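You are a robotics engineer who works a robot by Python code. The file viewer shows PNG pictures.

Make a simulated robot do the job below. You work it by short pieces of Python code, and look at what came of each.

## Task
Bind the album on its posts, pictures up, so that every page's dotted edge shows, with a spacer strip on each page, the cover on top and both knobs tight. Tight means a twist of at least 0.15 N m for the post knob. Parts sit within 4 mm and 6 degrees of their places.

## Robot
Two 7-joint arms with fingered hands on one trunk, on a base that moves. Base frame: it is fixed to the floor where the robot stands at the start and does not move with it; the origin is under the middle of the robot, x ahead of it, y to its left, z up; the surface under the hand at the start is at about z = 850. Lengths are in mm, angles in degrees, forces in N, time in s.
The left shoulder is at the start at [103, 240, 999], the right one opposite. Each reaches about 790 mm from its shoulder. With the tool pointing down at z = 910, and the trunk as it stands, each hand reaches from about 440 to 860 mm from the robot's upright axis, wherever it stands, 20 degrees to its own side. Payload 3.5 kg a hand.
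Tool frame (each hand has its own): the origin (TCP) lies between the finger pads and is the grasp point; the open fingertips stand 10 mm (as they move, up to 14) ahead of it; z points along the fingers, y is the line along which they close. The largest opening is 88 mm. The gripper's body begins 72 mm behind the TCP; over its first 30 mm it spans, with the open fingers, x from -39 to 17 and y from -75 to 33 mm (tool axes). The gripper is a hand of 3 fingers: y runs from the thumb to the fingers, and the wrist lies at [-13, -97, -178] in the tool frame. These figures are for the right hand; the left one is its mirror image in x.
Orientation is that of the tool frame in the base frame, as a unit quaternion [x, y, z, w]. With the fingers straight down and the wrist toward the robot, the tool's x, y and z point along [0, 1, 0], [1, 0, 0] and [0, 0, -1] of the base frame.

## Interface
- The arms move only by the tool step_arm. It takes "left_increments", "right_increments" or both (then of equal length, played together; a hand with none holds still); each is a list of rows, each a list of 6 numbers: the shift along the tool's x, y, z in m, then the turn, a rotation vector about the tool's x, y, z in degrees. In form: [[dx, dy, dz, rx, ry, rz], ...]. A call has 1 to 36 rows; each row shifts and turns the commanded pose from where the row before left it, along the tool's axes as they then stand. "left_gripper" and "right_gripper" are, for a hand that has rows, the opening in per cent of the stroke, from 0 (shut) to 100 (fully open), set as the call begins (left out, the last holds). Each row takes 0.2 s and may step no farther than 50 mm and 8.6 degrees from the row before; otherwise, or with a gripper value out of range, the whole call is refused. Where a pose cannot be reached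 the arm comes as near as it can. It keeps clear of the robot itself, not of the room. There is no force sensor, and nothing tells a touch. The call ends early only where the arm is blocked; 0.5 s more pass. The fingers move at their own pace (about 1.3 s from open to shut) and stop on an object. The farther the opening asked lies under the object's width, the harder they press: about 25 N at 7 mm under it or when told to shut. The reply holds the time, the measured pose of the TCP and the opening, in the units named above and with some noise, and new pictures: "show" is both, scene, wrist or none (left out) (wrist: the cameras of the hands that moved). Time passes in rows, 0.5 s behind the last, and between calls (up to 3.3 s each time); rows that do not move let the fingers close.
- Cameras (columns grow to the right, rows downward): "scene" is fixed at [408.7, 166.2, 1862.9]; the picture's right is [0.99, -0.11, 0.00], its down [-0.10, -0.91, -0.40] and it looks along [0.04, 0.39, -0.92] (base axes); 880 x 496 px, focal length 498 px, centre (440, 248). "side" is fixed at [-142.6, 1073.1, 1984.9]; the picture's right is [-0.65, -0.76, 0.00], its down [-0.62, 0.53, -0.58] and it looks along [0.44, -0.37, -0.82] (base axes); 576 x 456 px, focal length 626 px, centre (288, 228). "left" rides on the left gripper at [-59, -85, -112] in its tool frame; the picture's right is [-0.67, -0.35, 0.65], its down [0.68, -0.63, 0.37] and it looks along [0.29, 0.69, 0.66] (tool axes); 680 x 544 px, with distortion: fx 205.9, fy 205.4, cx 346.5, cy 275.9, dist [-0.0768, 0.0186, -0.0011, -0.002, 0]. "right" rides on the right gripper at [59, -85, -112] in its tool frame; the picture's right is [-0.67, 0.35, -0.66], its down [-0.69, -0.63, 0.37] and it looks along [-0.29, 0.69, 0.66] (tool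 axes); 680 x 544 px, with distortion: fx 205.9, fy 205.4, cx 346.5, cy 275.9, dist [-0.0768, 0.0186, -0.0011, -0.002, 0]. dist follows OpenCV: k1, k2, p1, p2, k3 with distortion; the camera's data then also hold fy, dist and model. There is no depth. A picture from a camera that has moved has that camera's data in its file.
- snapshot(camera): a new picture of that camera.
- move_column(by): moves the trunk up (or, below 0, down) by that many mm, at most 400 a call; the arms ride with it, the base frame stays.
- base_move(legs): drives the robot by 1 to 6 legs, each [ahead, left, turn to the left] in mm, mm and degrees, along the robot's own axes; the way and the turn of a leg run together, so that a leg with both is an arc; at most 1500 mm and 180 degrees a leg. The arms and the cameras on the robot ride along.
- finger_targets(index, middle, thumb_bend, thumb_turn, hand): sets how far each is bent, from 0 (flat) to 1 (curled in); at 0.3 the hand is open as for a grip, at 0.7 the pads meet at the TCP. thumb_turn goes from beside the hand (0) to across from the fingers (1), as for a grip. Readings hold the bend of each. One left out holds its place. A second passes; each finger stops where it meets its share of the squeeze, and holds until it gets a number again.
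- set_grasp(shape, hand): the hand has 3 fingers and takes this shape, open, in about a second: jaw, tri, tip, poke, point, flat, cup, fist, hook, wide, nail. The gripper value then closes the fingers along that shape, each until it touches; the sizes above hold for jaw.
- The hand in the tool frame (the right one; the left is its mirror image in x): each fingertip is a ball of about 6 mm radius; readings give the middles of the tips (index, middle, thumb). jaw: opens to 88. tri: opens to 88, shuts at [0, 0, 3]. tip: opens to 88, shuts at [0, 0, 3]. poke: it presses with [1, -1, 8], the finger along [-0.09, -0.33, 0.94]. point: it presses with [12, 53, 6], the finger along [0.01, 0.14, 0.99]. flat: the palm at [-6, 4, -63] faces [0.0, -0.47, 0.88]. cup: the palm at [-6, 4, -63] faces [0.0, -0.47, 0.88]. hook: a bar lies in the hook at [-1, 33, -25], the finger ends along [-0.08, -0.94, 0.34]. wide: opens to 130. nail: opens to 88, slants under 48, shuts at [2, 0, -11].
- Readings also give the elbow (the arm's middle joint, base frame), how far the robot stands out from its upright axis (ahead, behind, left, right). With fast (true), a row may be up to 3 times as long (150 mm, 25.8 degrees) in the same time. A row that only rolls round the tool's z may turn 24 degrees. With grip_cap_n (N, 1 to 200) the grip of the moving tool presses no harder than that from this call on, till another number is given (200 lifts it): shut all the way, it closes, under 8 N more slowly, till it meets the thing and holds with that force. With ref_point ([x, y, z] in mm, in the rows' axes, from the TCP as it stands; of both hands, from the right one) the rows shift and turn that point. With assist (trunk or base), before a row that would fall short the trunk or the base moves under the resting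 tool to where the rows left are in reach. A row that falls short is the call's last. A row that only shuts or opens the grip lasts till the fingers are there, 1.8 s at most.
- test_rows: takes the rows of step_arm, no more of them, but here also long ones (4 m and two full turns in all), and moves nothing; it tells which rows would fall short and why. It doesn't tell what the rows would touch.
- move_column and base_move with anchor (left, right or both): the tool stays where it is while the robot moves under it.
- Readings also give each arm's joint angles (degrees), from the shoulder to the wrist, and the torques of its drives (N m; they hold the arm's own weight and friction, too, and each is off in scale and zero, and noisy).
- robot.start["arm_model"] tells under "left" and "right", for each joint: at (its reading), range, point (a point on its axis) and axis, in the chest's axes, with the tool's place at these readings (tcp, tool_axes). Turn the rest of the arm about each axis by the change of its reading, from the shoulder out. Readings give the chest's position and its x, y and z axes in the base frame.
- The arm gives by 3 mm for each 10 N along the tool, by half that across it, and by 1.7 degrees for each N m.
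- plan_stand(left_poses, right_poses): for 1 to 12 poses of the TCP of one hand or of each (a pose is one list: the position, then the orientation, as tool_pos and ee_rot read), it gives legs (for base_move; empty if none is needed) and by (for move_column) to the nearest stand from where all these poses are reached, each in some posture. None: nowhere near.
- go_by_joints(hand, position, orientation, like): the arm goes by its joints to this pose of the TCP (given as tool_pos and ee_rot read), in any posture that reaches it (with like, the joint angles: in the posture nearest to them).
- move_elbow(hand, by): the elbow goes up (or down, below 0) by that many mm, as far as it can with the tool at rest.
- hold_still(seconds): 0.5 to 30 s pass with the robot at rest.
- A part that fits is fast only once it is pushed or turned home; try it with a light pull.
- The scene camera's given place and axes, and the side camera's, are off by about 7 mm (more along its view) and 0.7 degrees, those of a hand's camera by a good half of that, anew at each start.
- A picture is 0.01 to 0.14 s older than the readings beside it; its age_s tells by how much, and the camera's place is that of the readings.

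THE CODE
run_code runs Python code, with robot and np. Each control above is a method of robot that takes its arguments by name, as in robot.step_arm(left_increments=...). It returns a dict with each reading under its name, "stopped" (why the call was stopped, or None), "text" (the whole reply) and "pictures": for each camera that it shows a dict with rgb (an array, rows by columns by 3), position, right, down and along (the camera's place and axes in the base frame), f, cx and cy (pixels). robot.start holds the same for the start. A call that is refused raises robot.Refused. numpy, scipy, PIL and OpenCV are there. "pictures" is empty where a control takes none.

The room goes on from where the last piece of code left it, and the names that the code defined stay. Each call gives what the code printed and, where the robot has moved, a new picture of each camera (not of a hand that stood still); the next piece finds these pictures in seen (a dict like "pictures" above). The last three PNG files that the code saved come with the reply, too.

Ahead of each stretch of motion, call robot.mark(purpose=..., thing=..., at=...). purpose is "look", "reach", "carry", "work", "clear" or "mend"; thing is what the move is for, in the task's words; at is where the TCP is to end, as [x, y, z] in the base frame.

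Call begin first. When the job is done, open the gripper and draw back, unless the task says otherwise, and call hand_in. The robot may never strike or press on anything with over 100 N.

Request:
begin()

```text
The code runs in /workdir/runs/start0.
t: 0.0
left_tool_pos: [385.1, 406.6, 1105.4]
left_ee_rot: [0.708, 0.706, 0.0, 0.0]
left_opening: 87.7
left_shape: jaw
left_bend: [0.3, 0.3, 0.3, 0.97]
left_fingertips: [[-5.0, 48.8, 1.9], [8.1, 49.6, 3.3], [-0.6, -49.5, 1.0]]
left_joint angles: [-9.2, 99.8, 83.2, 110.1, 150.4, -131.3, 78.0]
left_joint torques: [2.41, 9.06, 4.16, -1.31, -0.2, 0.06, 0.08]
left_elbow: [132.4, 535.0, 1074.7]
right_tool_pos: [425.2, 78.4, 1098.7]
right_ee_rot: [0.707, 0.707, -0.001, 0.0]
right_opening: 87.6
right_shape: jaw
right_bend: [0.3, 0.3, 0.3, 0.97]
right_fingertips: [[3.7, 48.5, 2.0], [-9.3, 50.2, 2.8], [-0.3, -50.3, 1.1]]
right_joint angles: [158.4, 37.7, -83.3, 96.8, -111.3, 109.2, -122.8]
right_joint torques: [13.07, 7.38, 2.15, -1.7, -0.36, -0.24, 0.1]
right_elbow: [317.3, -223.4, 1262.4]
trunk travel left (down, up): [-100.0, 355.0]
robot x, y, heading: [-3.2, -1.3, 0.1]
stands out: [489.0, 241.0, 600.0, 295.0]
chest position: [71.7, 1.4, 1009.8]
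chest axes: [[0.9451, -0.0006, -0.3268], [0.0, 1.0, -0.0018], [0.3268, 0.0017, 0.9451]]
at 0 s; pictures: scene, right, left, side
```

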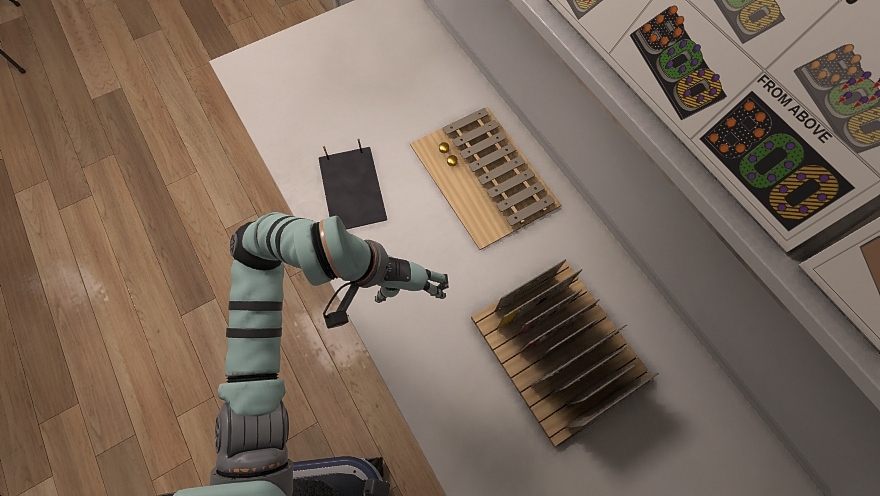

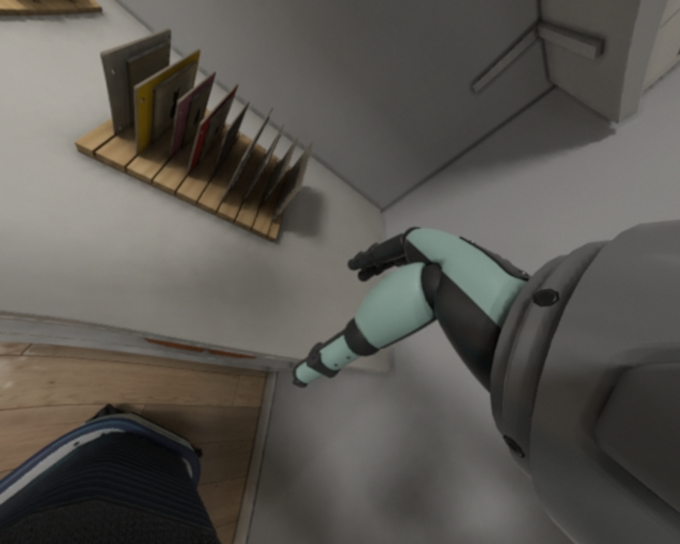

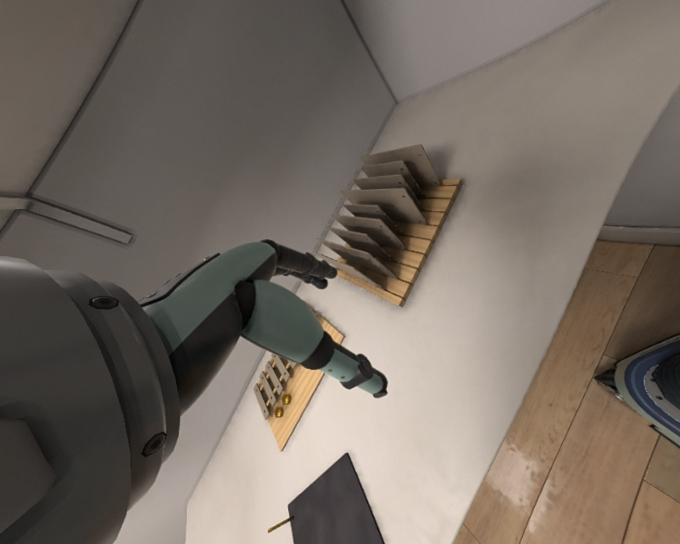

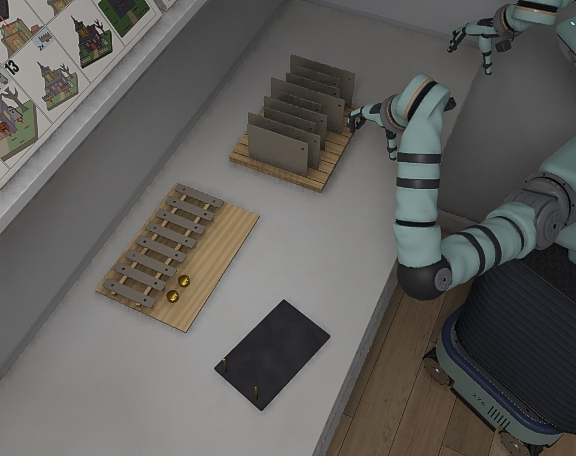

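```python
import numpy as np, cv2, json
from PIL import Image
S=robot.start
print(S.keys())
P=S['pictures']
for k,v in P.items():
    print(k,{a:(b if a!='rgb' else b.shape) for a,b in v.items()})
print(json.dumps(S['arm_model'],default=lambda x: np.asarray(x).tolist()))
def crop(img,x0,y0,x1,y1,s,name):
    c=img[y0:y1,x0:x1]
    c=cv2.resize(c,None,fx=s,fy=s,interpolation=cv2.INTER_CUBIC)
    Image.fromarray(c).save(name)
crop(P['scene']['rgb'],300,90,580,260,5,'a.png')
crop(P['scene']['rgb'],450,240,680,460,5,'b.png')
crop(P['side']['rgb'],210,40,380,200,7,'c.png')
```

```text
dict_keys(['stopped', 'text', 't', 'left_tool_pos', 'left_ee_rot', 'left_opening', 'left_shape', 'left_bend', 'left_fingertips', 'left_joint angles', 'left_joint torques', 'left_elbow', 'right_tool_pos', 'right_ee_rot', 'right_opening', 'right_shape', 'right_bend', 'right_fingertips', 'right_joint angles', 'right_joint torques', 'right_elbow', 'trunk travel left (down, up)', 'robot x, y, heading', 'stands out', 'chest position', 'chest axes', 'pictures', 'arm_model'])
scene {'position': array([ 408.7,  166.2, 1862.9]), 'right': array([ 0.9941, -0.1084,  0.    ]), 'down': array([-0.0995, -0.9127, -0.3964]), 'along': array([ 0.043 ,  0.3941, -0.9181]), 'f': 498.2, 'cx': 440.0, 'cy': 248.0, 'age_s': 0.038, 'rgb': (496, 880, 3)}
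right {'position': array([ 340. ,  137.5, 1211.5]), 'right': array([ 0.3504, -0.6695,  0.655 ]), 'down': array([-0.6298, -0.686 , -0.3643]), 'along': array([ 0.6932, -0.2848, -0.662 ]), 'f': 205.9, 'cx': 346.5, 'cy': 275.9, 'fy': 205.4, 'dist': array([-0.0768,  0.0186, -0.0011, -0.002 ,  0.    ]), 'model': 'radial', 'age_s': 0.045, 'rgb': (544, 680, 3)}
left {'position': array([ 301.1,  347.6, 1216.8]), 'right': array([-0.3504, -0.67  , -0.6545]), 'down': array([-0.6287,  0.6862, -0.3659]), 'along': array([ 0.6943,  0.2833, -0.6616]), 'f': 205.9, 'cx': 346.5, 'cy': 275.9, 'fy': 205.4, 'dist': array([-0.0768,  0.0186, -0.0011, -0.002 ,  0.    ]), 'model': 'radial', 'age_s': 0.038, 'rgb': (544, 680, 3)}
side {'position': array([-142.6, 1073.1, 1984.9]), 'right': array([-0.6497, -0.7602,  0.    ]), 'down': array([-0.6217,  0.5314, -0.5754]), 'along': array([ 0.4374, -0.3738, -0.8179]), 'f': 626.4, 'cx': 288.0, 'cy': 228.0, 'age_s': 0.026, 'rgb': (456, 576, 3)}
{"left": {"at": [-9.21, 99.76, 83.2, 110.12, 150.37, -131.33, 78.02], "range": [[-66.0, 170.0], [-23.0, 147.0], [-147.0, 147.0], [2.0, 144.0], [-164.0, 164.0], [-164.0, 164.0], [-172.0, 172.0]], "point": [[36.1, 171.2, 0.6], [32.9, 238.5, 1.0], [30.9, 327.5, 16.6], [34.2, 530.4, 80.4], [60.3, 510.7, 170.6], [111.2, 415.6, 332.3], [157.0, 415.7, 301.7]], "axis": [[0.0016, -0.9548, -0.2972], [0.9876, 0.0482, -0.1495], [0.0219, -0.9847, -0.1727], [0.9622, 0.0676, -0.2637], [-0.2623, 0.4894, -0.8317], [-0.8866, -0.1783, -0.4267], [-0.8313, -0.0016, 0.5558]], "slides": [false, false, false, false, false, false, false], "tcp": [261.3, 403.3, 196.2], "tool_axes": [[0.0001, 1.0, 0.0031], [0.9442, -0.0011, 0.3294], [0.3294, 0.0029, -0.9442]]}, "right": {"at": [158.38, 37.71, -83.29, 96.78, -111.33, 109.2, -122.76], "range": [[-66.0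, 170.0], [-23.0, 147.0], [-147.0, 147.0], [2.0, 144.0], [-164.0, 164.0], [-164.0, 164.0], [-172.0, 172.0]], "point": [[36.4, -174.8, 0.0], [43.6, -230.9, 36.7], [74.5, -238.0, 121.3], [147.1, -225.9, 320.9], [155.0, -133.4, 344.9], [150.8, 60.9, 338.3], [196.5, 61.0, 307.7]], "axis": [[-0.0005, -0.9558, 0.2939], [0.9309, -0.1077, -0.349], [0.3419, -0.0789, 0.9364], [-0.9396, -0.0087, 0.3423], [-0.0217, 0.9992, -0.034], [0.0094, 0.4708, -0.8822], [0.8308, 0.0027, -0.5566]], "slides": [false, false, false, false, false, false, false], "tcp": [300.7, 74.1, 202.2], "tool_axes": [[-0.0015, 1.0, 0.0025], [0.9445, 0.0006, 0.3285], [0.3285, 0.0029, -0.9445]]}}
at 0 s; pictures: a.png, b.png, c.png
```

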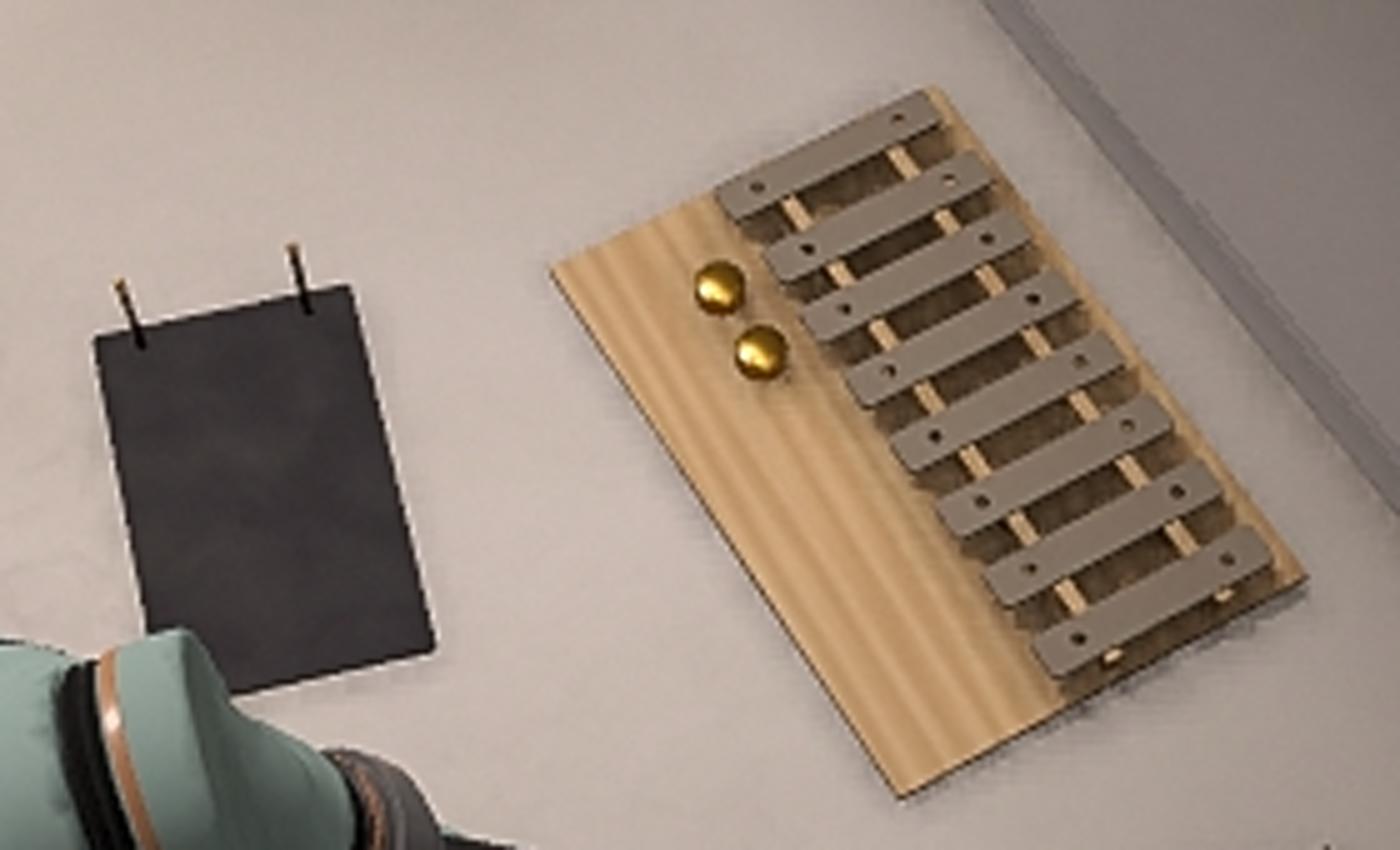

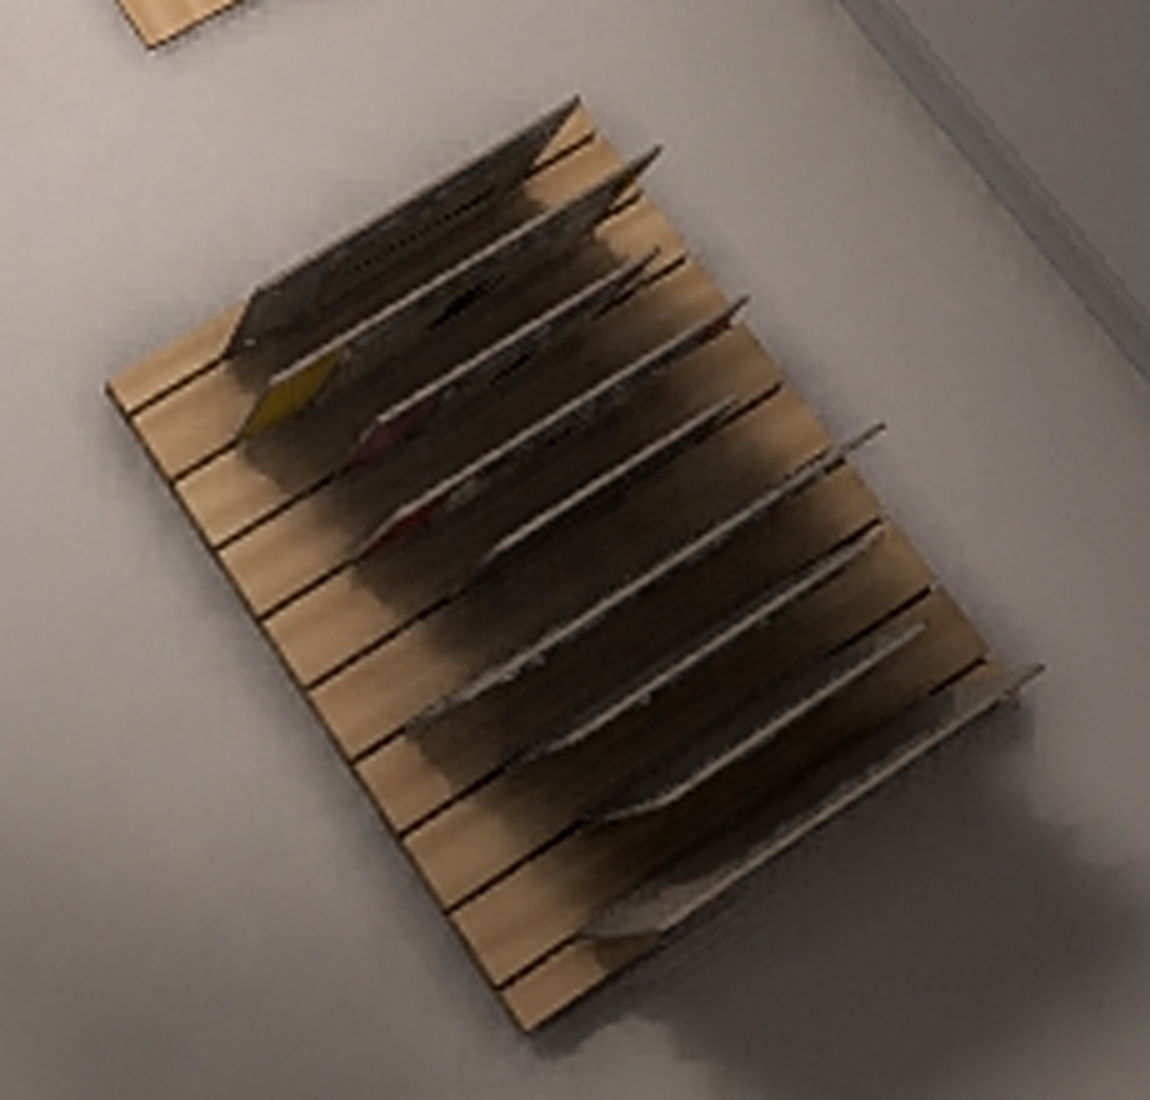

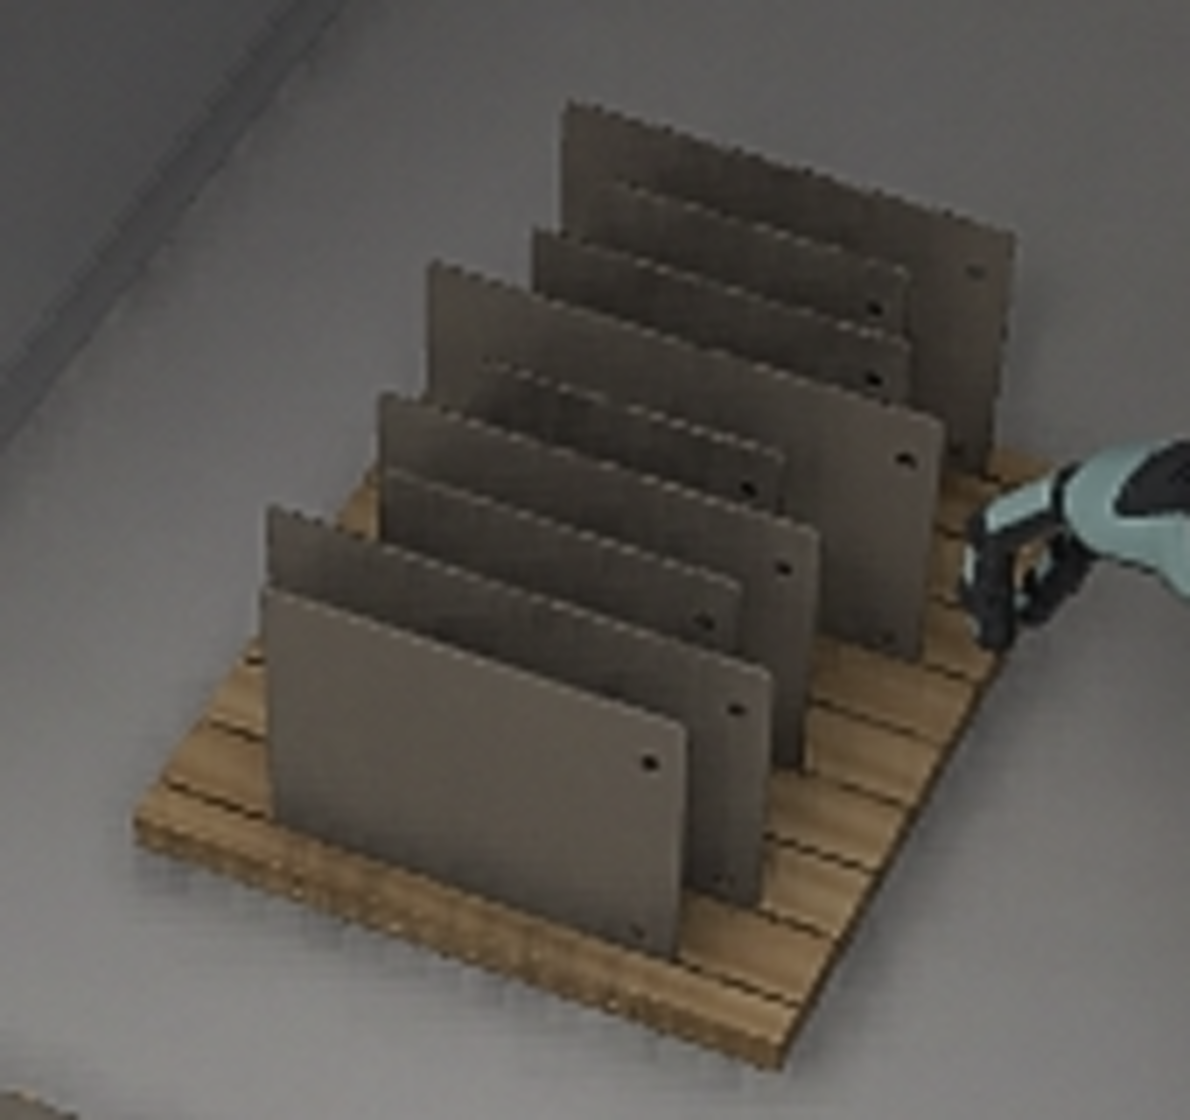

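```python
crop(P['right']['rgb'],60,10,330,260,5,'a.png')
crop(P['left']['rgb'],300,130,480,320,6,'b.png')
crop(P['side']['rgb'],80,170,340,420,5,'c.png')
```

```text
at 0 s; pictures: a.png, b.png, c.png
```

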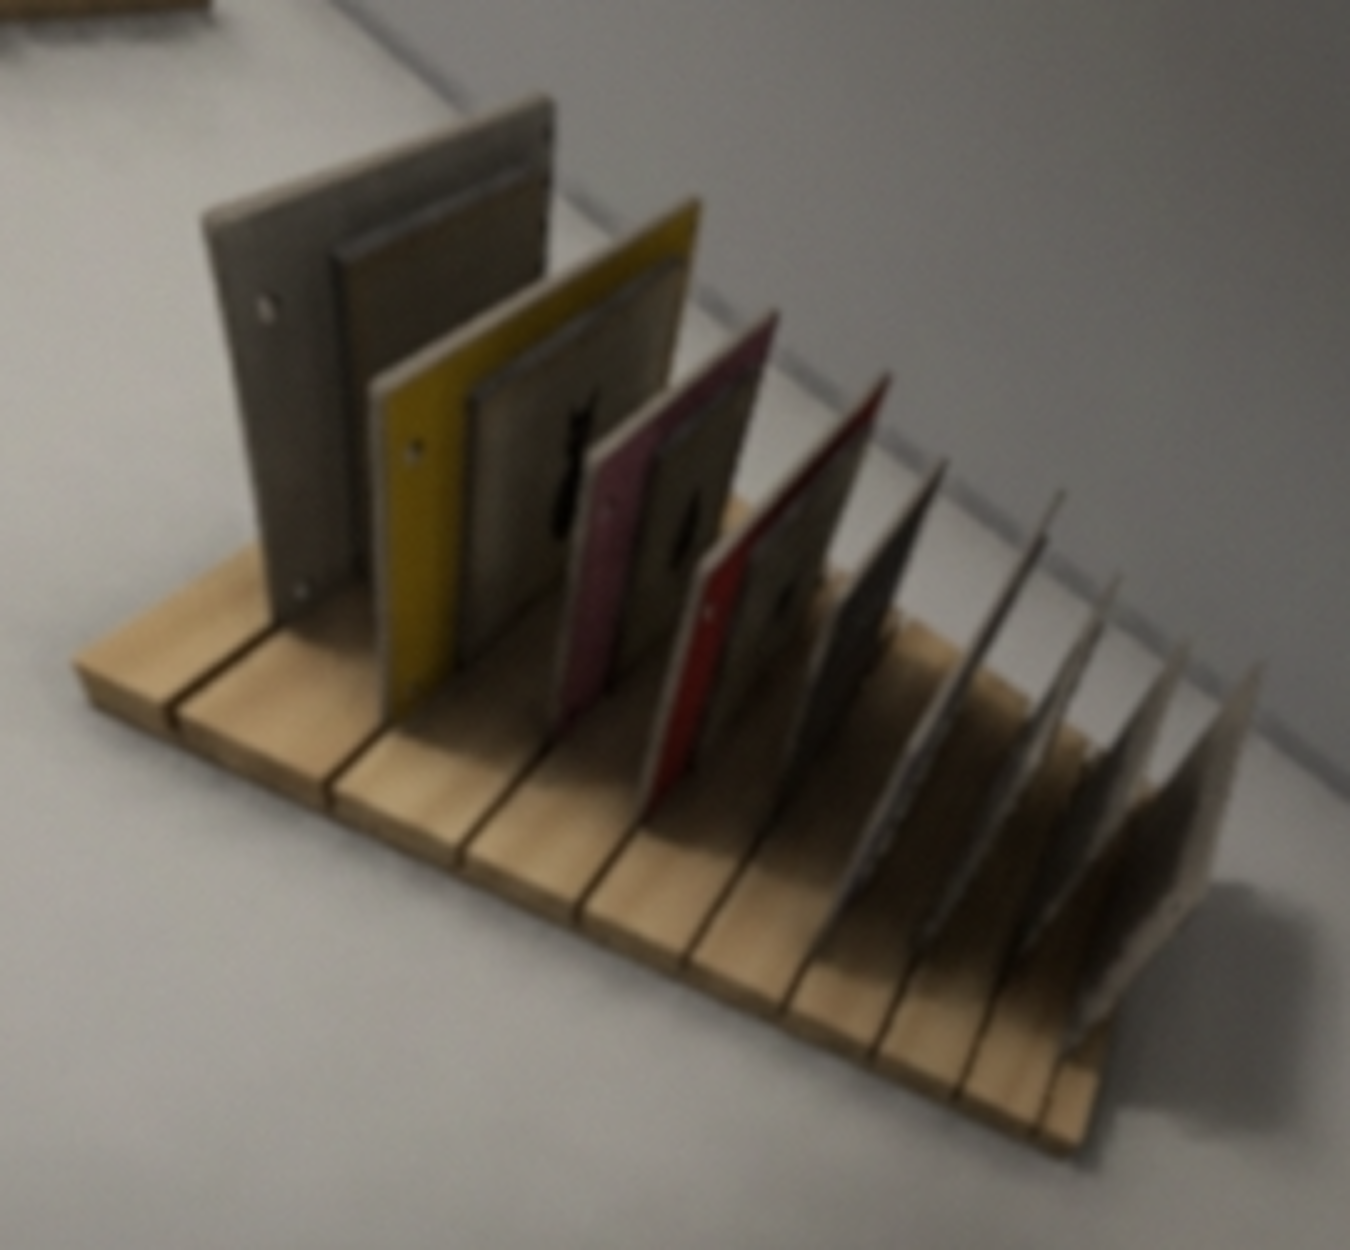

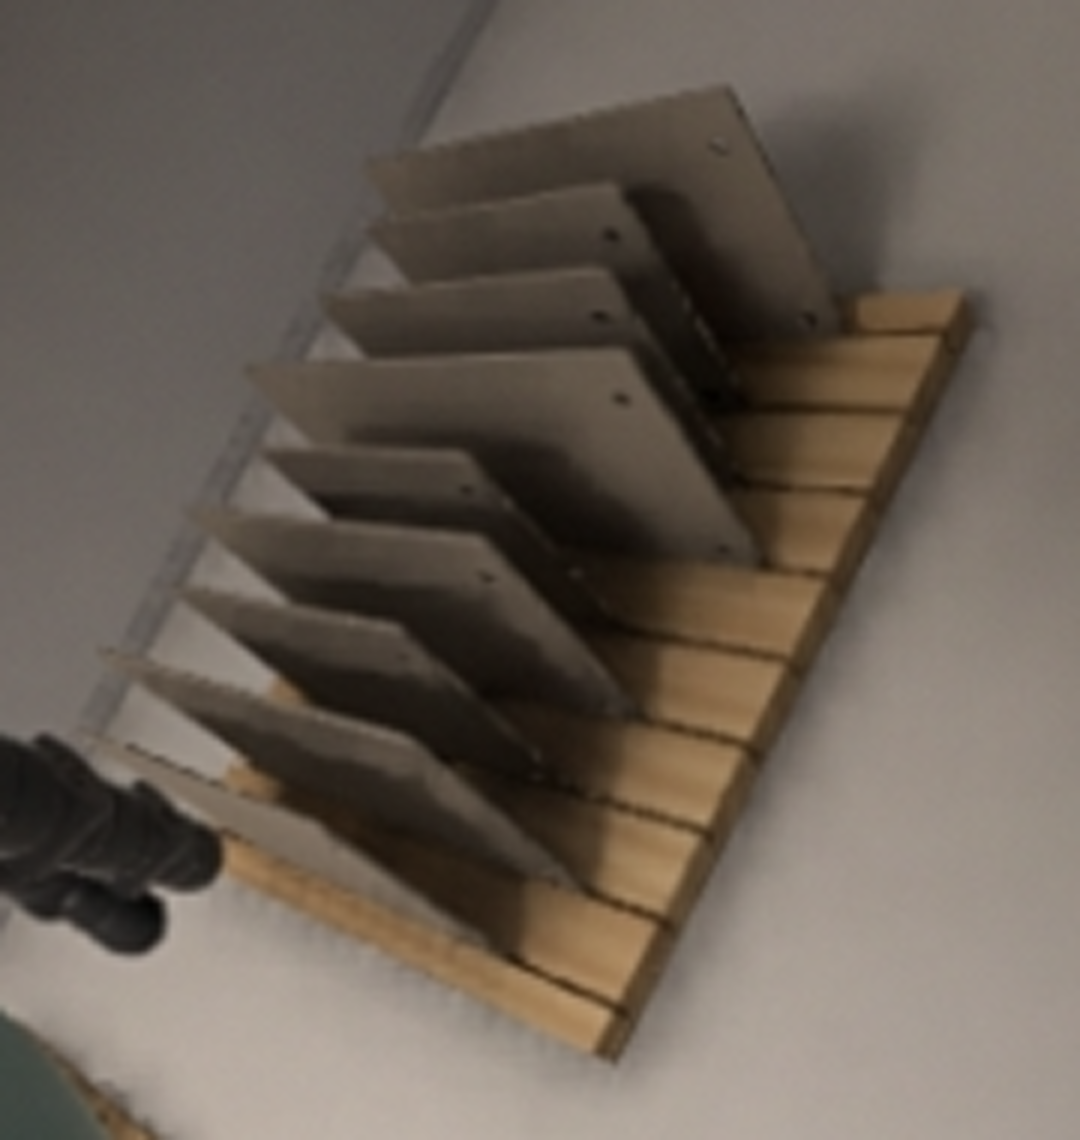

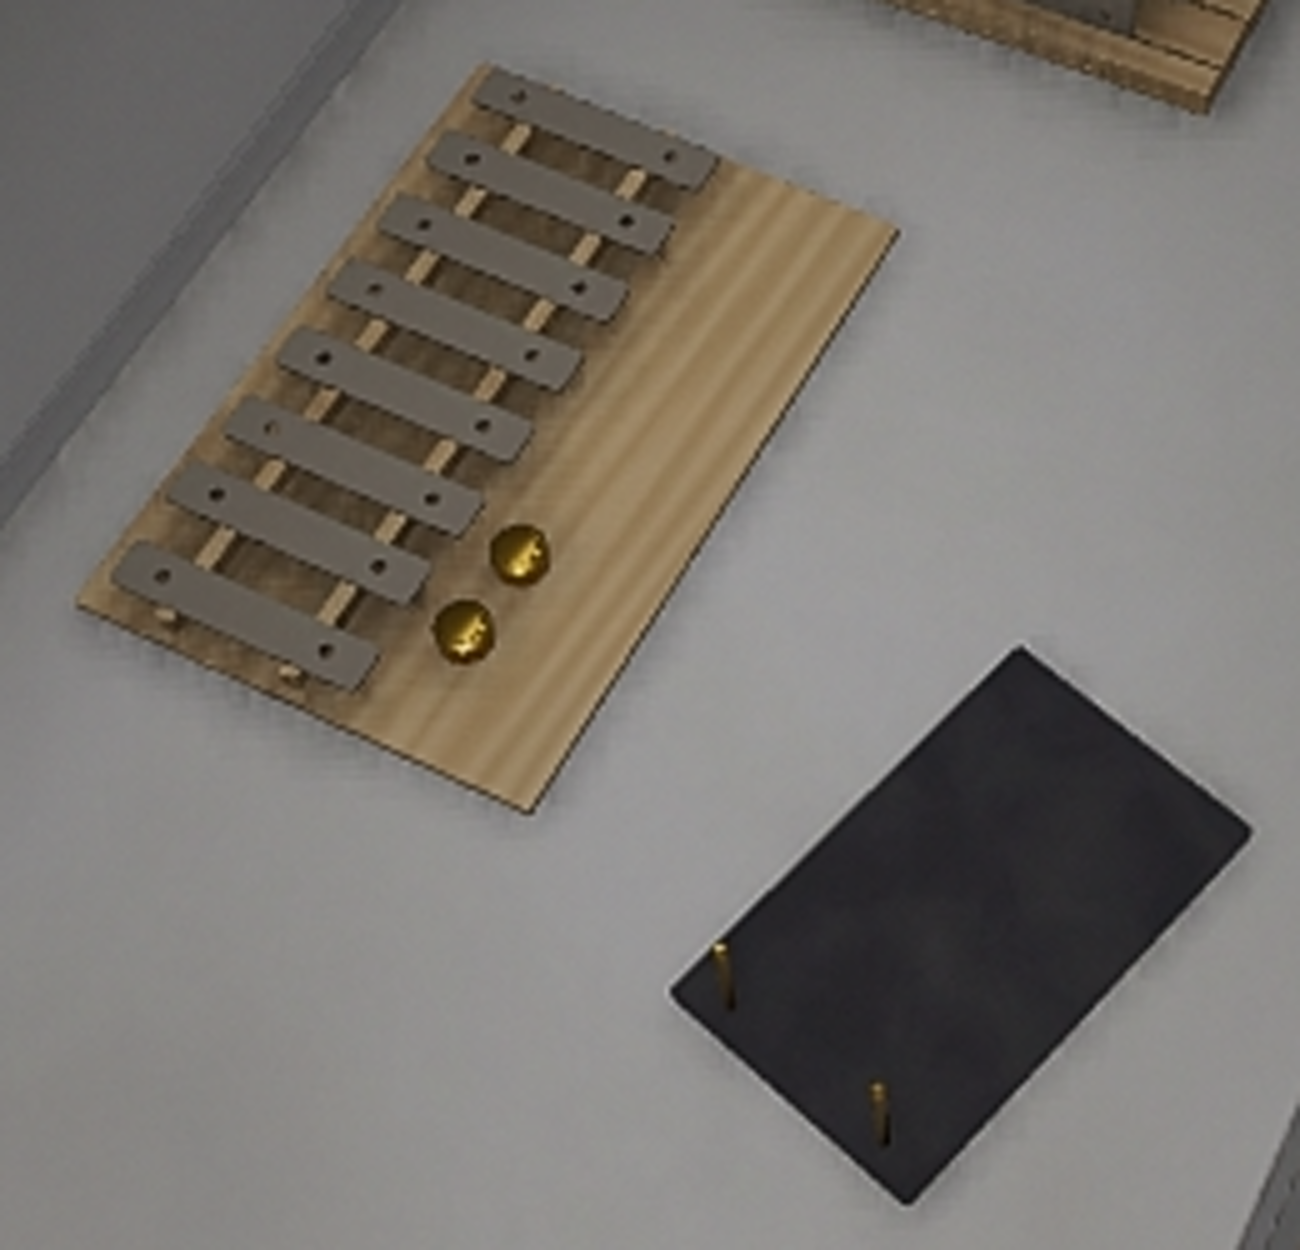

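```python
import time
from scipy.spatial.transform import Rotation as Rot
from scipy.optimize import least_squares
np.set_printoptions(precision=2,suppress=True,linewidth=160)
def camR(c):
    R=np.stack([c['right'],c['down'],c['along']],1).astype(float)
    u,s,vt=np.linalg.svd(R); return u@vt
def camK(c): return np.array([[c['f'],0,c['cx']],[0,c.get('fy',c['f']),c['cy']],[0,0,1.]])
def ray(c,u,v):
    if 'dist' in c:
        p=cv2.undistortPointsIter(np.array([[[u,v]]],float),camK(c),np.array(c['dist'],float),None,None,(3,100,1e-9))[0,0]
    else: p=np.array([(u-c['cx'])/c['f'],(v-c['cy'])/c['f']])
    d=camR(c)@np.array([p[0],p[1],1]); return np.array(c['position'],float),d/np.linalg.norm(d)
def proj(c,X):
    X=np.atleast_2d(np.array(X,float)); q=(X-np.array(c['position']))@camR(c)
    x=q[:,0]/q[:,2]; y=q[:,1]/q[:,2]
    if 'dist' in c:
        k1,k2,p1,p2,k3=c['dist']; r2=x*x+y*y; f=1+k1*r2+k2*r2*r2+k3*r2**3
        x,y=x*f+2*p1*x*y+p2*(r2+2*x*x), y*f+p1*(r2+2*y*y)+2*p2*x*y
    return np.stack([c['f']*x+c['cx'],c.get('fy',c['f'])*y+c['cy']],1)
def onz(c,u,v,z):
    o,d=ray(c,u,v); return o+d*(z-o[2])/d[2]
def tri(obs):
    A=np.zeros((3,3));b=np.zeros(3);rs=[]
    for c,u,v in obs:
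        o,d=ray(c,u,v);M=np.eye(3)-np.outer(d,d);A+=M;b+=M@o;rs.append((o,M))
    X=np.linalg.solve(A,b); return X,np.array([np.linalg.norm(M@(X-o)) for o,M in rs])
sc,sd,cl,cr=P['scene'],P['side'],P['left'],P['right']
A=lambda x,y:(300+x/5,90+y/5)
C=lambda x,y:(80+x/5,170+y/5)
pts={'back NL(post side,near)':(A(94,340),C(908,1207)),'back post far':(A(352,283),C(669,991)),'back end far':(A(438,652),C(1020,645)),
'post1 base':(A(141,346),C(884,1143)),'post1 top':(A(120,284),C(877,1086)),'post2 base':(A(308,312),C(730,1008)),'post2 top':(A(292,247),C(720,947)),
'tray a':(A(549,268),C(530,814)),'tray b':(A(900,798),C(901,231)),'tray c':(A(1308,578),C(486,62)),'tray d':(A(936,86),C(77,603)),
'knob1':(A(720,288),C(464,631)),'knob2':(A(761,352),C(520,554)),
's1 near':(A(757,187),C(325,651)),'s1 far':(A(898,119),C(162,575)),'s8 near':(A(1078,638),C(669,156)),'s8 far':(A(1228,558),C(518,96))}
for k,(a,c) in pts.items():
    print(k,*tri([(sc,*a),(sd,*c)]))
```

```text
back NL(post side,near) [187.67 861.91 851.64] [5.97 5.97]
back post far [312.06 878.94 853.7 ] [6.65 6.65]
back end far [340.22 678.57 849.26] [6. 6.]
post1 base [210.9  853.95 854.93] [5.67 5.67]
post1 top [212.34 852.84 907.32] [5.33 5.33]
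post2 base [290.74 865.12 853.7 ] [5.91 5.91]
post2 top [291.26 863.66 908.05] [5.8 5.8]
tray a [407.31 876.5  854.33] [6.83 6.83]
tray b [537.08 583.22 850.05] [7.46 7.46]
tray c [737.19 669.56 853.71] [7.55 7.55]
tray d [608.76 963.43 854.03] [7.73 7.73]
knob1 [487.93 850.82 862.05] [6.53 6.53]
knob2 [502.99 812.64 862.23] [6.71 6.71]
s1 near [511.55 900.32 871.32] [6.42 6.42]
s1 far [584.45 931.79 872.4 ] [6.77 6.77]
s8 near [625.1  643.85 869.35] [6.43 6.43]
s8 far [698.39 675.66 869.74] [7.21 7.21]
at 0 s; pictures: none, as the robot has not moved
```

```python
B=lambda x,y:(450+(x-2)/5,240+(y-2)/5)
D=lambda x,y:(210+(x-3)/7,40+(y-3)/7)
Rr=lambda x,y:(60+(x-2)/5,10+(y-2)/5)
L=lambda x,y:(300+(x-2.5)/6,130+(y-2.5)/6)
A=lambda x,y:(300+(x-2)/5,90+(y-2)/5)
C=lambda x,y:(80+(x-2)/5,170+(y-2)/5)
obs={}
def ad(n,**k): obs[n]=k
sn=[(252,292),(272,385),(378,420),(398,510),(495,551),None,None,(665,802),None]
sf=[(578,97),(660,148),(660,249),(748,297),(738,398),(885,425),(882,533),(925,624),(1045,665)]
dn=[(686,722),(772,668),(740,582),(820,527),(782,451),(942,418),(910,340),(908,269),(1015,233)]
df=[(265,587),(270,505),(385,465),(381,394),(480,358),(430,260),(535,228),(605,182),(568,100)]
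rn=[(205,218),(374,386),(590,458),(703,572),None,None,None,None,None]
rf=[(548,94),(698,196),(776,310),(889,370),(945,457),(1063,490),(1119,572),(1188,640),(1262,660)]
ln=[(322,822),(405,735),(402,622),(482,533),(466,450),(626,347),(606,267),(616,182),(728,86)]
lf=[(85,736),(100,650),(172,585),(188,511),(255,450),(246,367),(318,295),(366,225),(364,163)]
for i in range(9):
    for nm,arr in (('n',(sn,dn,rn,ln)),('f',(sf,df,rf,lf))):
        o={}
        for cam,f,a in zip(('scene','side','right','left'),(B,D,Rr,L),arr):
            if a[i] is not None:o[cam]=f(*a[i])
        obs[f'p{i+1}{nm}']=o
obs['rack n1']=dict(scene=B(106,385),side=D(780,1047),right=Rr(73,663),left=L(598,1050))
obs['rack n9']=dict(scene=B(528,1031),right=Rr(1080,1142),left=L(962,289))
obs['rack f1']=dict(side=D(135,820),scene=B(575,100)); del obs['rack f1']
pts={'back NL':(A(94,340),C(908,1207)),'back FL':(A(352,283),C(669,991)),'back FR':(A(438,652),C(1020,645)),
'post1 base':(A(141,346),C(884,1143)),'post1 top':(A(120,284),C(877,1086)),'post2 base':(A(308,312),C(730,1008)),'post2 top':(A(292,247),C(720,947)),
'tray a':(A(549,268),C(530,814)),'tray b':(A(900,798),C(901,231)),'tray c':(A(1308,578),C(486,62)),'tray d':(A(936,86),C(77,603)),
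'knob1':(A(720,288),C(464,631)),'knob2':(A(761,352),C(520,554))}
shn=[(757,187),(807,248),(845,309),(889,371),(935,436),(982,501),(1030,569),(1078,638)]
shf=[(898,119),(949,179),(987,239),(1033,298),(1080,360),(1128,425),(1177,491),(1228,558)]
dhn=[(325,651),(378,567),(432,498),(483,425),(531,355),(579,287),(626,220),(669,156)]
dhf=[(162,575),(217,494),(271,428),(323,357),(374,289),(424,224),(472,159),(518,96)]
for i in range(8):
    pts[f's{i+1}n']=(A(*shn[i]),C(*dhn[i]));pts[f's{i+1}f']=(A(*shf[i]),C(*dhf[i]))
for k,(a,c) in pts.items(): obs[k]=dict(scene=a,side=c)
crop(P['left']['rgb'],240,300,400,544,6,'a.png')
for k,o in obs.items():
    X,r=tri([(P[c],*uv) for c,uv in o.items()]); print(k,X,r)
```

```text
p1n [548.93 430.65 978.79] [2.64 7.39 2.51 4.62]
p1f [682.71 493.63 977.07] [4.87 8.51 4.15 1.73]
p2n [549.19 395.37 978.74] [2.96 7.88 1.63 4.53]
p2f [709.16 469.77 978.7 ] [4.23 8.42 3.06 2.73]
p3n [584.73 376.96 978.56] [4.34 8.66 2.06 4.75]
p3f [699.66 430.14 978.63] [4.76 8.78 2.82 2.81]
p4n [585.56 342.37 979.05] [5.56 8.4  2.54 4.4 ]
p4f [727.75 408.83 978.17] [4.77 9.56 3.48 2.62]
p5n [617.19 327.55 979.57] [3.25 6.99 4.61]
p5f [716.86 373.19 978.75] [2.5  7.83 3.18 3.26]
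p6n [585.65 281.26 986.61] [5.02 5.02]
p6f [765.36 355.64 979.31] [4.78 8.63 2.88 2.65]
p7n [617.69 265.08 987.55] [4.37 4.37]
p7f [754.33 317.67 980.16] [4.27 9.14 3.   3.69]
p8n [656.29 236.41 978.88] [5.31 8.14 3.87]
p8f [759.24 284.76 980.54] [ 5.67 11.38  3.81  4.5 ]
p9n [627.3  207.54 993.04] [3.6 3.6]
p9f [797.61 266.46 980.42] [5.2  9.41 2.81 3.12]
rack n1 [500.78 431.64 865.34] [3.   9.69 3.68 5.26]
rack n9 [623.49 170.38 873.61] [1.94 1.86 0.36]
back NL [187.63 862.12 853.62] [5.4 5.4]
back FL [311.84 879.14 855.72] [6.05 6.05]
back FR [340.05 679.02 851.24] [5.38 5.38]
post1 base [210.83 854.16 856.9 ] [5.09 5.09]
post1 top [212.28 853.05 909.14] [4.78 4.78]
post2 base [290.55 865.33 855.71] [5.32 5.32]
post2 top [291.08 863.87 909.9 ] [5.23 5.23]
tray a [406.96 876.73 856.36] [6.22 6.22]
tray b [536.68 583.83 852.01] [6.78 6.78]
tray c [736.5  670.13 855.65] [6.86 6.86]
tray d [608.07 963.57 856.12] [7.11 7.11]
knob1 [487.48 851.1  864.06] [5.91 5.91]
knob2 [502.53 812.97 864.23] [6.08 6.08]
s1n [511.03 900.53 873.33] [5.81 5.81]
s1f [583.82 931.97 874.42] [6.15 6.15]
s2n [530.31 862.72 873.13] [6.15 6.15]
s2f [603.16 894.19 873.83] [6.44 6.44]
s3n [543.93 827.07 872.3 ] [6.12 6.12]
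s3f [616.76 859.05 872.42] [5.97 5.97]
s4n [559.71 790.46 872.76] [6.15 6.15]
s4f [632.79 822.76 873.23] [6.22 6.22]
s5n [576.26 754.08 871.73] [5.96 5.96]
s5f [648.89 786.3  873.06] [6.43 6.43]
s6n [592.3  717.58 871.72] [6.23 6.23]
s6f [665.1  749.66 871.88] [6.61 6.61]
s7n [608.4  680.54 871.72] [6.24 6.24]
s7f [681.26 712.81 871.8 ] [6.51 6.51]
s8n [624.57 644.42 871.26] [5.75 5.75]
s8f [697.75 676.2  871.65] [6.54 6.54]
at 0 s; pictures: a.png
```

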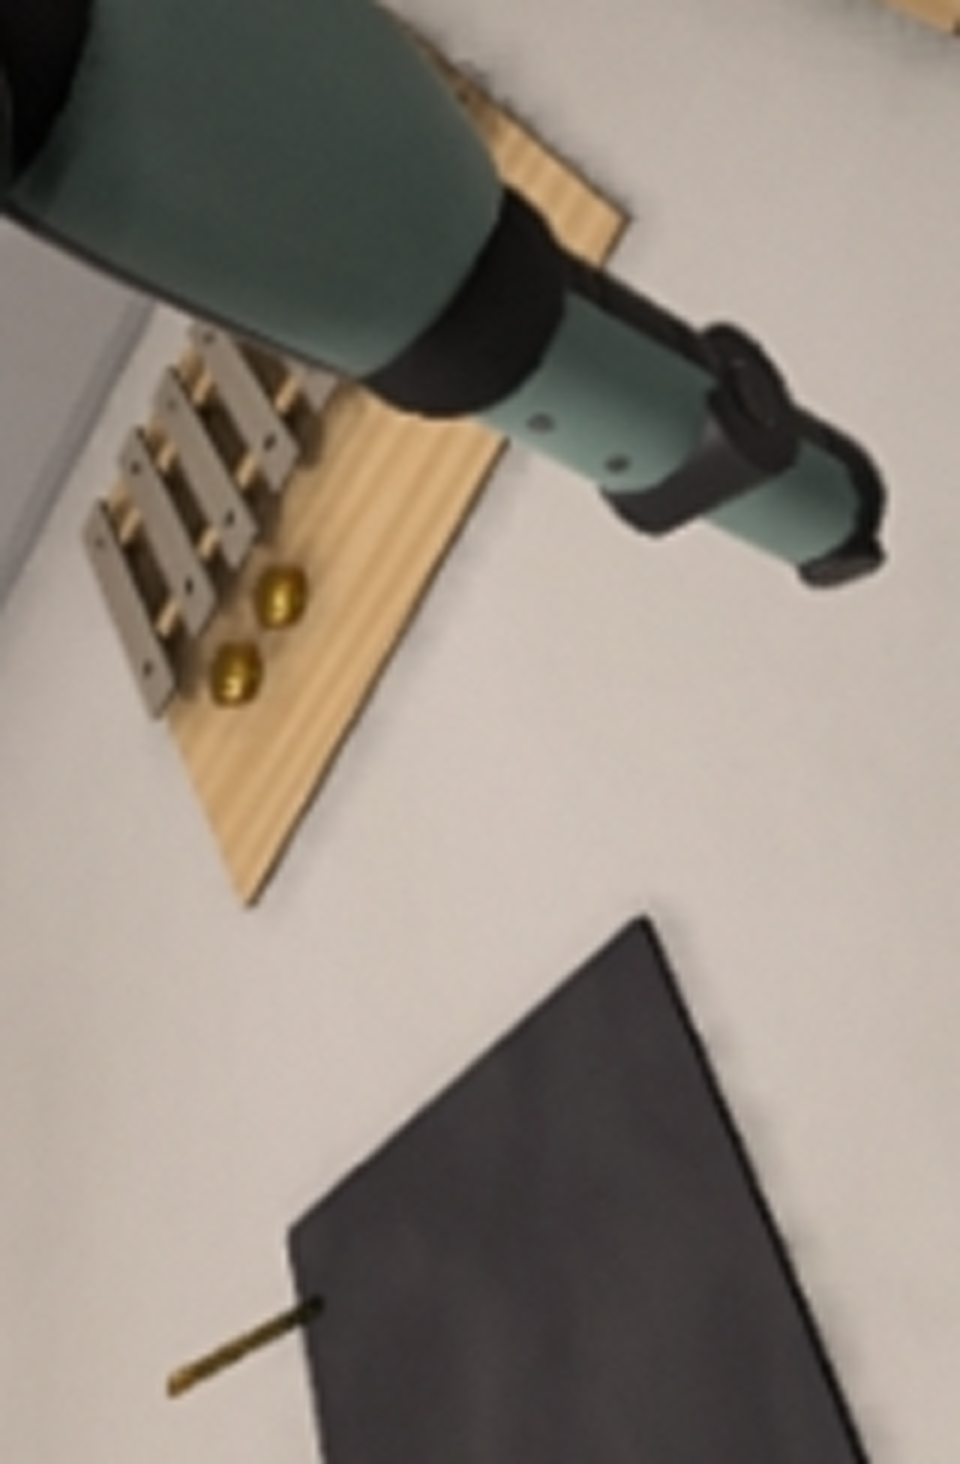

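```python
L2=lambda x,y:(240+(x-2.5)/6,300+(y-2.5)/6)
for k,uv in {'back FR':(645,913),'back FL':(288,1232),'post2 base':(318,1304),'post2 top':(172,1388),'tray a':(250,908),'tray b':(632,216),'knob1':(236,674),'knob2':(281,597),
 's1n':(148,669),'s1f':(101,541),'s2n':(189,585),'s2f':(136,466),'s3n':(230,519),'s3f':(171,403),'s4n':(269,443),'s4f':(209,337)}.items(): obs[k]['left']=L2(*uv)
obs['tray b']['right']=Rr(212,8)
names=list(obs); cams=['scene','side','left','right']
def adj(c,p):
    c=dict(c); R=camR(c)@Rot.from_rotvec(np.radians(p[3:6])).as_matrix()
    c['position']=np.array(c['position'])+camR(c)@p[:3]; c['right'],c['down'],c['along']=R.T; return c
X0=np.array([tri([(P[c],*uv) for c,uv in obs[k].items()])[0] for k in names])
sig={'scene':[5,5,9,.5,.5,.5],'side':[5,5,9,.5,.5,.5],'left':[3,3,3,.3,.3,.3],'right':[3,3,3,.3,.3,.3]}
def res(x):
    cs={c:adj(P[c],x[6*i:6*i+6]) for i,c in enumerate(cams)}; X=x[24:].reshape(-1,3); r=[]
    for i,c in enumerate(cams):
        r+=list(x[6*i:6*i+6]/sig[c])
        idx=[j for j,k in enumerate(names) if c in obs[k]]
        r+=list(((proj(cs[c],X[idx])-np.array([obs[names[j]][c] for j in idx]))/0.4).ravel())
    zt=X[[j for j,k in enumerate(names) if k[0]=='p' and k[1].isdigit()],2]; r+=list((zt-zt.mean())/0.5)
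    zt=X[[j for j,k in enumerate(names) if k[0]=='s' and k[1].isdigit()],2]; r+=list((zt-zt.mean())/0.3)
    return np.array(r)
sol=least_squares(res,np.r_[np.zeros(24),X0.ravel()],loss='soft_l1')
print(sol.x[:24].reshape(4,6),np.sqrt(np.mean(sol.fun**2)))
W=dict(zip(names,sol.x[24:].reshape(-1,3)))
CA={c:sol.x[6*i:6*i+6] for i,c in enumerate(cams)}
for k in names: print(k,W[k])
for i in range(1,10):
    d=W[f'p{i}f']-W[f'p{i}n']; print(i,np.linalg.norm(d),np.degrees(np.arctan2(d[1],d[0])))
```

```text
[[-2.26 -0.55  1.28 -0.24  0.23  0.08]
 [ 1.57  0.68  1.11  0.39 -0.38  0.3 ]
 [ 0.45  2.97  0.42  0.17  0.09  0.19]
 [ 6.64 -1.33  0.96 -0.22 -0.59 -0.56]] 16.30868664849183
p1n [552.19 430.44 977.82]
p1f [686.09 493.44 977.41]
p2n [552.32 395.1  977.61]
p2f [713.13 469.65 977.53]
p3n [588.31 376.41 977.42]
p3f [703.88 429.7  977.36]
p4n [589.55 340.94 977.37]
p4f [732.01 408.14 977.24]
p5n [622.3  325.95 977.58]
p5f [721.27 372.28 977.38]
p6n [600.21 275.93 977.42]
p6f [770.63 354.83 977.46]
p7n [634.17 258.52 977.42]
p7f [759.92 316.59 977.68]
p8n [661.61 234.33 977.34]
p8f [766.29 283.37 977.45]
p9n [649.97 194.83 977.48]
p9f [804.13 264.93 977.63]
rack n1 [502.93 431.22 865.45]
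rack n9 [625.34 168.3  868.18]
back NL [194.99 860.13 852.09]
back FL [318.96 876.9  854.29]
back FR [346.41 677.08 852.72]
post1 base [218.23 852.18 855.62]
post1 top [219.37 851.07 907.92]
post2 base [298.08 863.28 854.8 ]
post2 top [297.69 861.76 909.17]
tray a [414.82 874.39 854.94]
tray b [557.44 584.06 842.95]
tray c [743.26 667.63 858.26]
tray d [615.88 961.39 856.32]
knob1 [494.77 848.85 864.31]
knob2 [509.66 810.67 864.54]
s1n [518.49 898.29 873.95]
s1f [592.16 929.79 873.97]
s2n [537.76 860.31 873.94]
s2f [611.14 891.97 874.  ]
s3n [550.78 824.62 873.91]
s3f [624.33 856.65 873.96]
s4n [566.7  788.2  873.98]
s4f [640.25 820.49 873.99]
s5n [582.91 751.64 873.93]
s5f [656.21 783.97 873.98]
s6n [598.9  715.14 873.94]
s6f [671.94 747.19 873.95]
s7n [614.94 678.12 873.95]
s7f [688.04 710.35 873.96]
s8n [630.89 641.99 873.94]
s8f [704.43 673.75 873.96]
1 147.98135908952025 25.1983747146775
2 177.25368552302027 24.870250293230075
3 127.27028378357656 24.75279551448543
4 157.5244923862042 25.25456865921647
5 109.28101049617517 25.087757952848563
6 187.80213416970676 24.84503490542231
7 138.51331839714953 24.78601134798634
8 115.59797152616957 25.102153891466294
9 169.34863500742935 24.45286799925817
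at 0 s; pictures: none, as the robot has not moved
```

```python
obs['tray c']['right']=obs['tray b'].pop('right')
X,r=tri([(P[c],*uv) for c,uv in obs['tray c'].items()]);print(X,r)
if r.max()>12: obs['tray c'].pop('right')
sol=least_squares(res,np.r_[np.zeros(24),X0.ravel()],loss='soft_l1')
print(sol.x[:24].reshape(4,6),np.sqrt(np.mean(sol.fun**2)))
W=dict(zip(names,sol.x[24:].reshape(-1,3)))
CA={c:sol.x[6*i:6*i+6] for i,c in enumerate(cams)}
PC={c:adj(P[c],CA[c]) for c in cams}
th=np.radians(25); U=np.array([np.cos(th),np.sin(th),0]);V=np.array([-np.sin(th),np.cos(th),0]);Z=np.array([0,0,1.])
uv=lambda X: np.array([X@U,X@V,X[2]])
for k in names: print(k,W[k],uv(W[k]))
for i in range(1,10):
    d=W[f'p{i}f']-W[f'p{i}n']; print(i,np.linalg.norm(d),np.degrees(np.arctan2(d[1],d[0])))
for p in [(210,61),(350,0),(330,285),(445,495),(425,0),(770,495)]: X=onz(PC['scene'],*p,850);print(p,X,uv(X))
for p in [(312,455),(397,262),(0,378),(283,0)]: X=onz(PC['side'],*p,850);print('side',p,X,uv(X))
crop(P['scene']['rgb'],0,0,880,496,2,'a.png')
crop(P['side']['rgb'],0,0,576,456,2.5,'b.png')
crop(P['left']['rgb'],0,0,680,544,2,'c.png')
```

```text
[738.66 669.24 854.81] [6.26 7.86 3.3 ]
[[ 0.1  -0.76  0.38 -0.28  0.08 -0.  ]
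 [ 1.58 -0.39  0.26  0.37 -0.34  0.13]
 [ 0.01  1.69 -0.55  0.07  0.11  0.07]
 [ 1.03 -0.56  1.26 -0.09 -0.15  0.01]] 0.6543402593295036
p1n [552.43 429.74 978.84] [682.29 156.01 978.84]
p1f [686.46 492.7  978.51] [830.36 156.42 978.51]
p2n [552.27 394.55 978.75] [667.27 124.19 978.75]
p2f [713.31 469.05 978.67] [844.71 123.65 978.67]
p3n [588.14 376.08 978.56] [691.97  92.28 978.56]
p3f [704.   429.26 978.5 ] [819.45  91.52 978.5 ]
p4n [589.28 340.86 978.61] [678.12  59.88 978.61]
p4f [732.17 407.77 978.43] [835.9   60.14 978.43]
p5n [622.46 325.54 978.74] [701.71  31.98 978.74]
p5f [721.26 372.06 978.55] [810.92  32.38 978.55]
p6n [600.55 275.45 978.59] [660.69  -4.16 978.59]
p6f [770.59 354.68 978.63] [848.29  -4.21 978.63]
p7n [634.53 258.11 978.58] [684.16 -34.23 978.58]
p7f [759.89 316.5  978.83] [822.46 -34.3  978.83]
p8n [661.93 234.01 978.52] [698.81 -67.66 978.52]
p8f [766.25 283.31 978.59] [814.19 -67.06 978.59]
p9n [650.55 194.41 978.65] [671.76 -98.74 978.65]
p9f [804.16 264.93 978.78] [840.78 -99.74 978.78]
rack n1 [503.48 430.01 867.43] [638.04 176.95 867.43]
rack n9 [625.26 168.28 870.22] [ 637.8  -111.73  870.22]
back NL [193.81 858.68 853.2 ] [538.55 696.32 853.2 ]
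back FL [317.75 875.7  855.14] [658.07 659.37 855.14]
back FR [345.64 675.91 853.78] [598.91 466.51 853.78]
post1 base [217.07 850.78 856.7 ] [556.29 679.33 856.7 ]
post1 top [218.32 849.75 908.94] [556.98 677.87 908.94]
post2 base [296.91 862.04 855.69] [633.4  655.79 855.69]
post2 top [296.59 860.6  910.05] [632.51 654.63 910.05]
tray a [413.59 873.39 855.7 ] [743.95 616.77 855.7 ]
tray b [542.96 580.3  854.08] [737.34 296.47 854.08]
tray c [742.92 667.58 855.77] [955.45 291.06 855.77]
tray d [614.39 960.8  856.73] [962.88 611.13 856.73]
knob1 [493.6  848.02 865.02] [805.74 559.97 865.02]
knob2 [508.57 809.87 865.28] [803.19 519.06 865.28]
s1n [517.21 897.54 874.56] [848.07 594.87 874.56]
s1f [590.73 929.15 874.58] [928.06 592.45 874.58]
s2n [536.57 859.6  874.55] [849.58 552.29 874.55]
s2f [609.81 891.38 874.61] [929.39 550.15 874.61]
s3n [549.68 823.94 874.52] [846.39 514.44 874.52]
s3f [623.08 856.1  874.57] [926.5  512.57 874.57]
s4n [565.68 787.55 874.59] [845.51 474.7  874.59]
s4f [639.1  819.97 874.6 ] [925.75 473.05 874.6 ]
s5n [581.98 751.   874.54] [844.84 434.68 874.54]
s5f [655.12 783.47 874.59] [924.85 433.2  874.59]
s6n [598.05 714.53 874.55] [843.99 394.84 874.55]
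s6f [670.93 746.73 874.56] [923.65 393.21 874.56]
s7n [614.17 677.55 874.56] [842.97 354.5  874.56]
s7f [687.12 709.92 874.57] [922.77 353.02 874.57]
s8n [630.2  641.44 874.56] [842.24 315.01 874.56]
s8f [703.59 673.36 874.57] [922.24 312.92 874.57]
1 148.07994323929904 25.160363620705667
2 177.44259983946768 24.825800117026407
3 127.48213393525414 24.65604510671127
4 157.78346622411095 25.09271781782453
5 109.20714415463105 25.212470222575945
6 187.60004237133032 24.984764734723118
7 138.29181277819958 24.97193781584242
8 115.37960290658454 25.29657567396492
9 169.0234239726664 24.66069971897211
(210, 61) [ -85.43 1192.36  850.  ] [ 426.49 1116.75  850.  ]
(350, 0) [ 288.81 1374.4   850.  ] [ 842.6  1123.57  850.  ]
(330, 285) [213.75 535.72 850.  ] [420.13 395.19 850.  ]
(445, 495) [412.99 107.88 850.  ] [419.89 -76.76 850.  ]
(425, 0) [ 497.86 1351.82  850.  ] [1022.52 1014.76  850.  ]
(770, 495) [1002.89   43.17  850.  ] [ 927.18 -384.72  850.  ]
side (312, 455) [ 74.63 839.46 850.  ] [422.4  729.27 850.  ]
side (397, 262) [257.48 433.01 850.  ] [416.35 283.63 850.  ]
side (0, 378) [ 568.09 1196.16  850.  ] [1020.38  844.01  850.  ]
side (283, 0) [1128.26   17.34  850.  ] [1029.88 -461.11  850.  ]
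at 0 s; pictures: a.png, b.png, c.png
```

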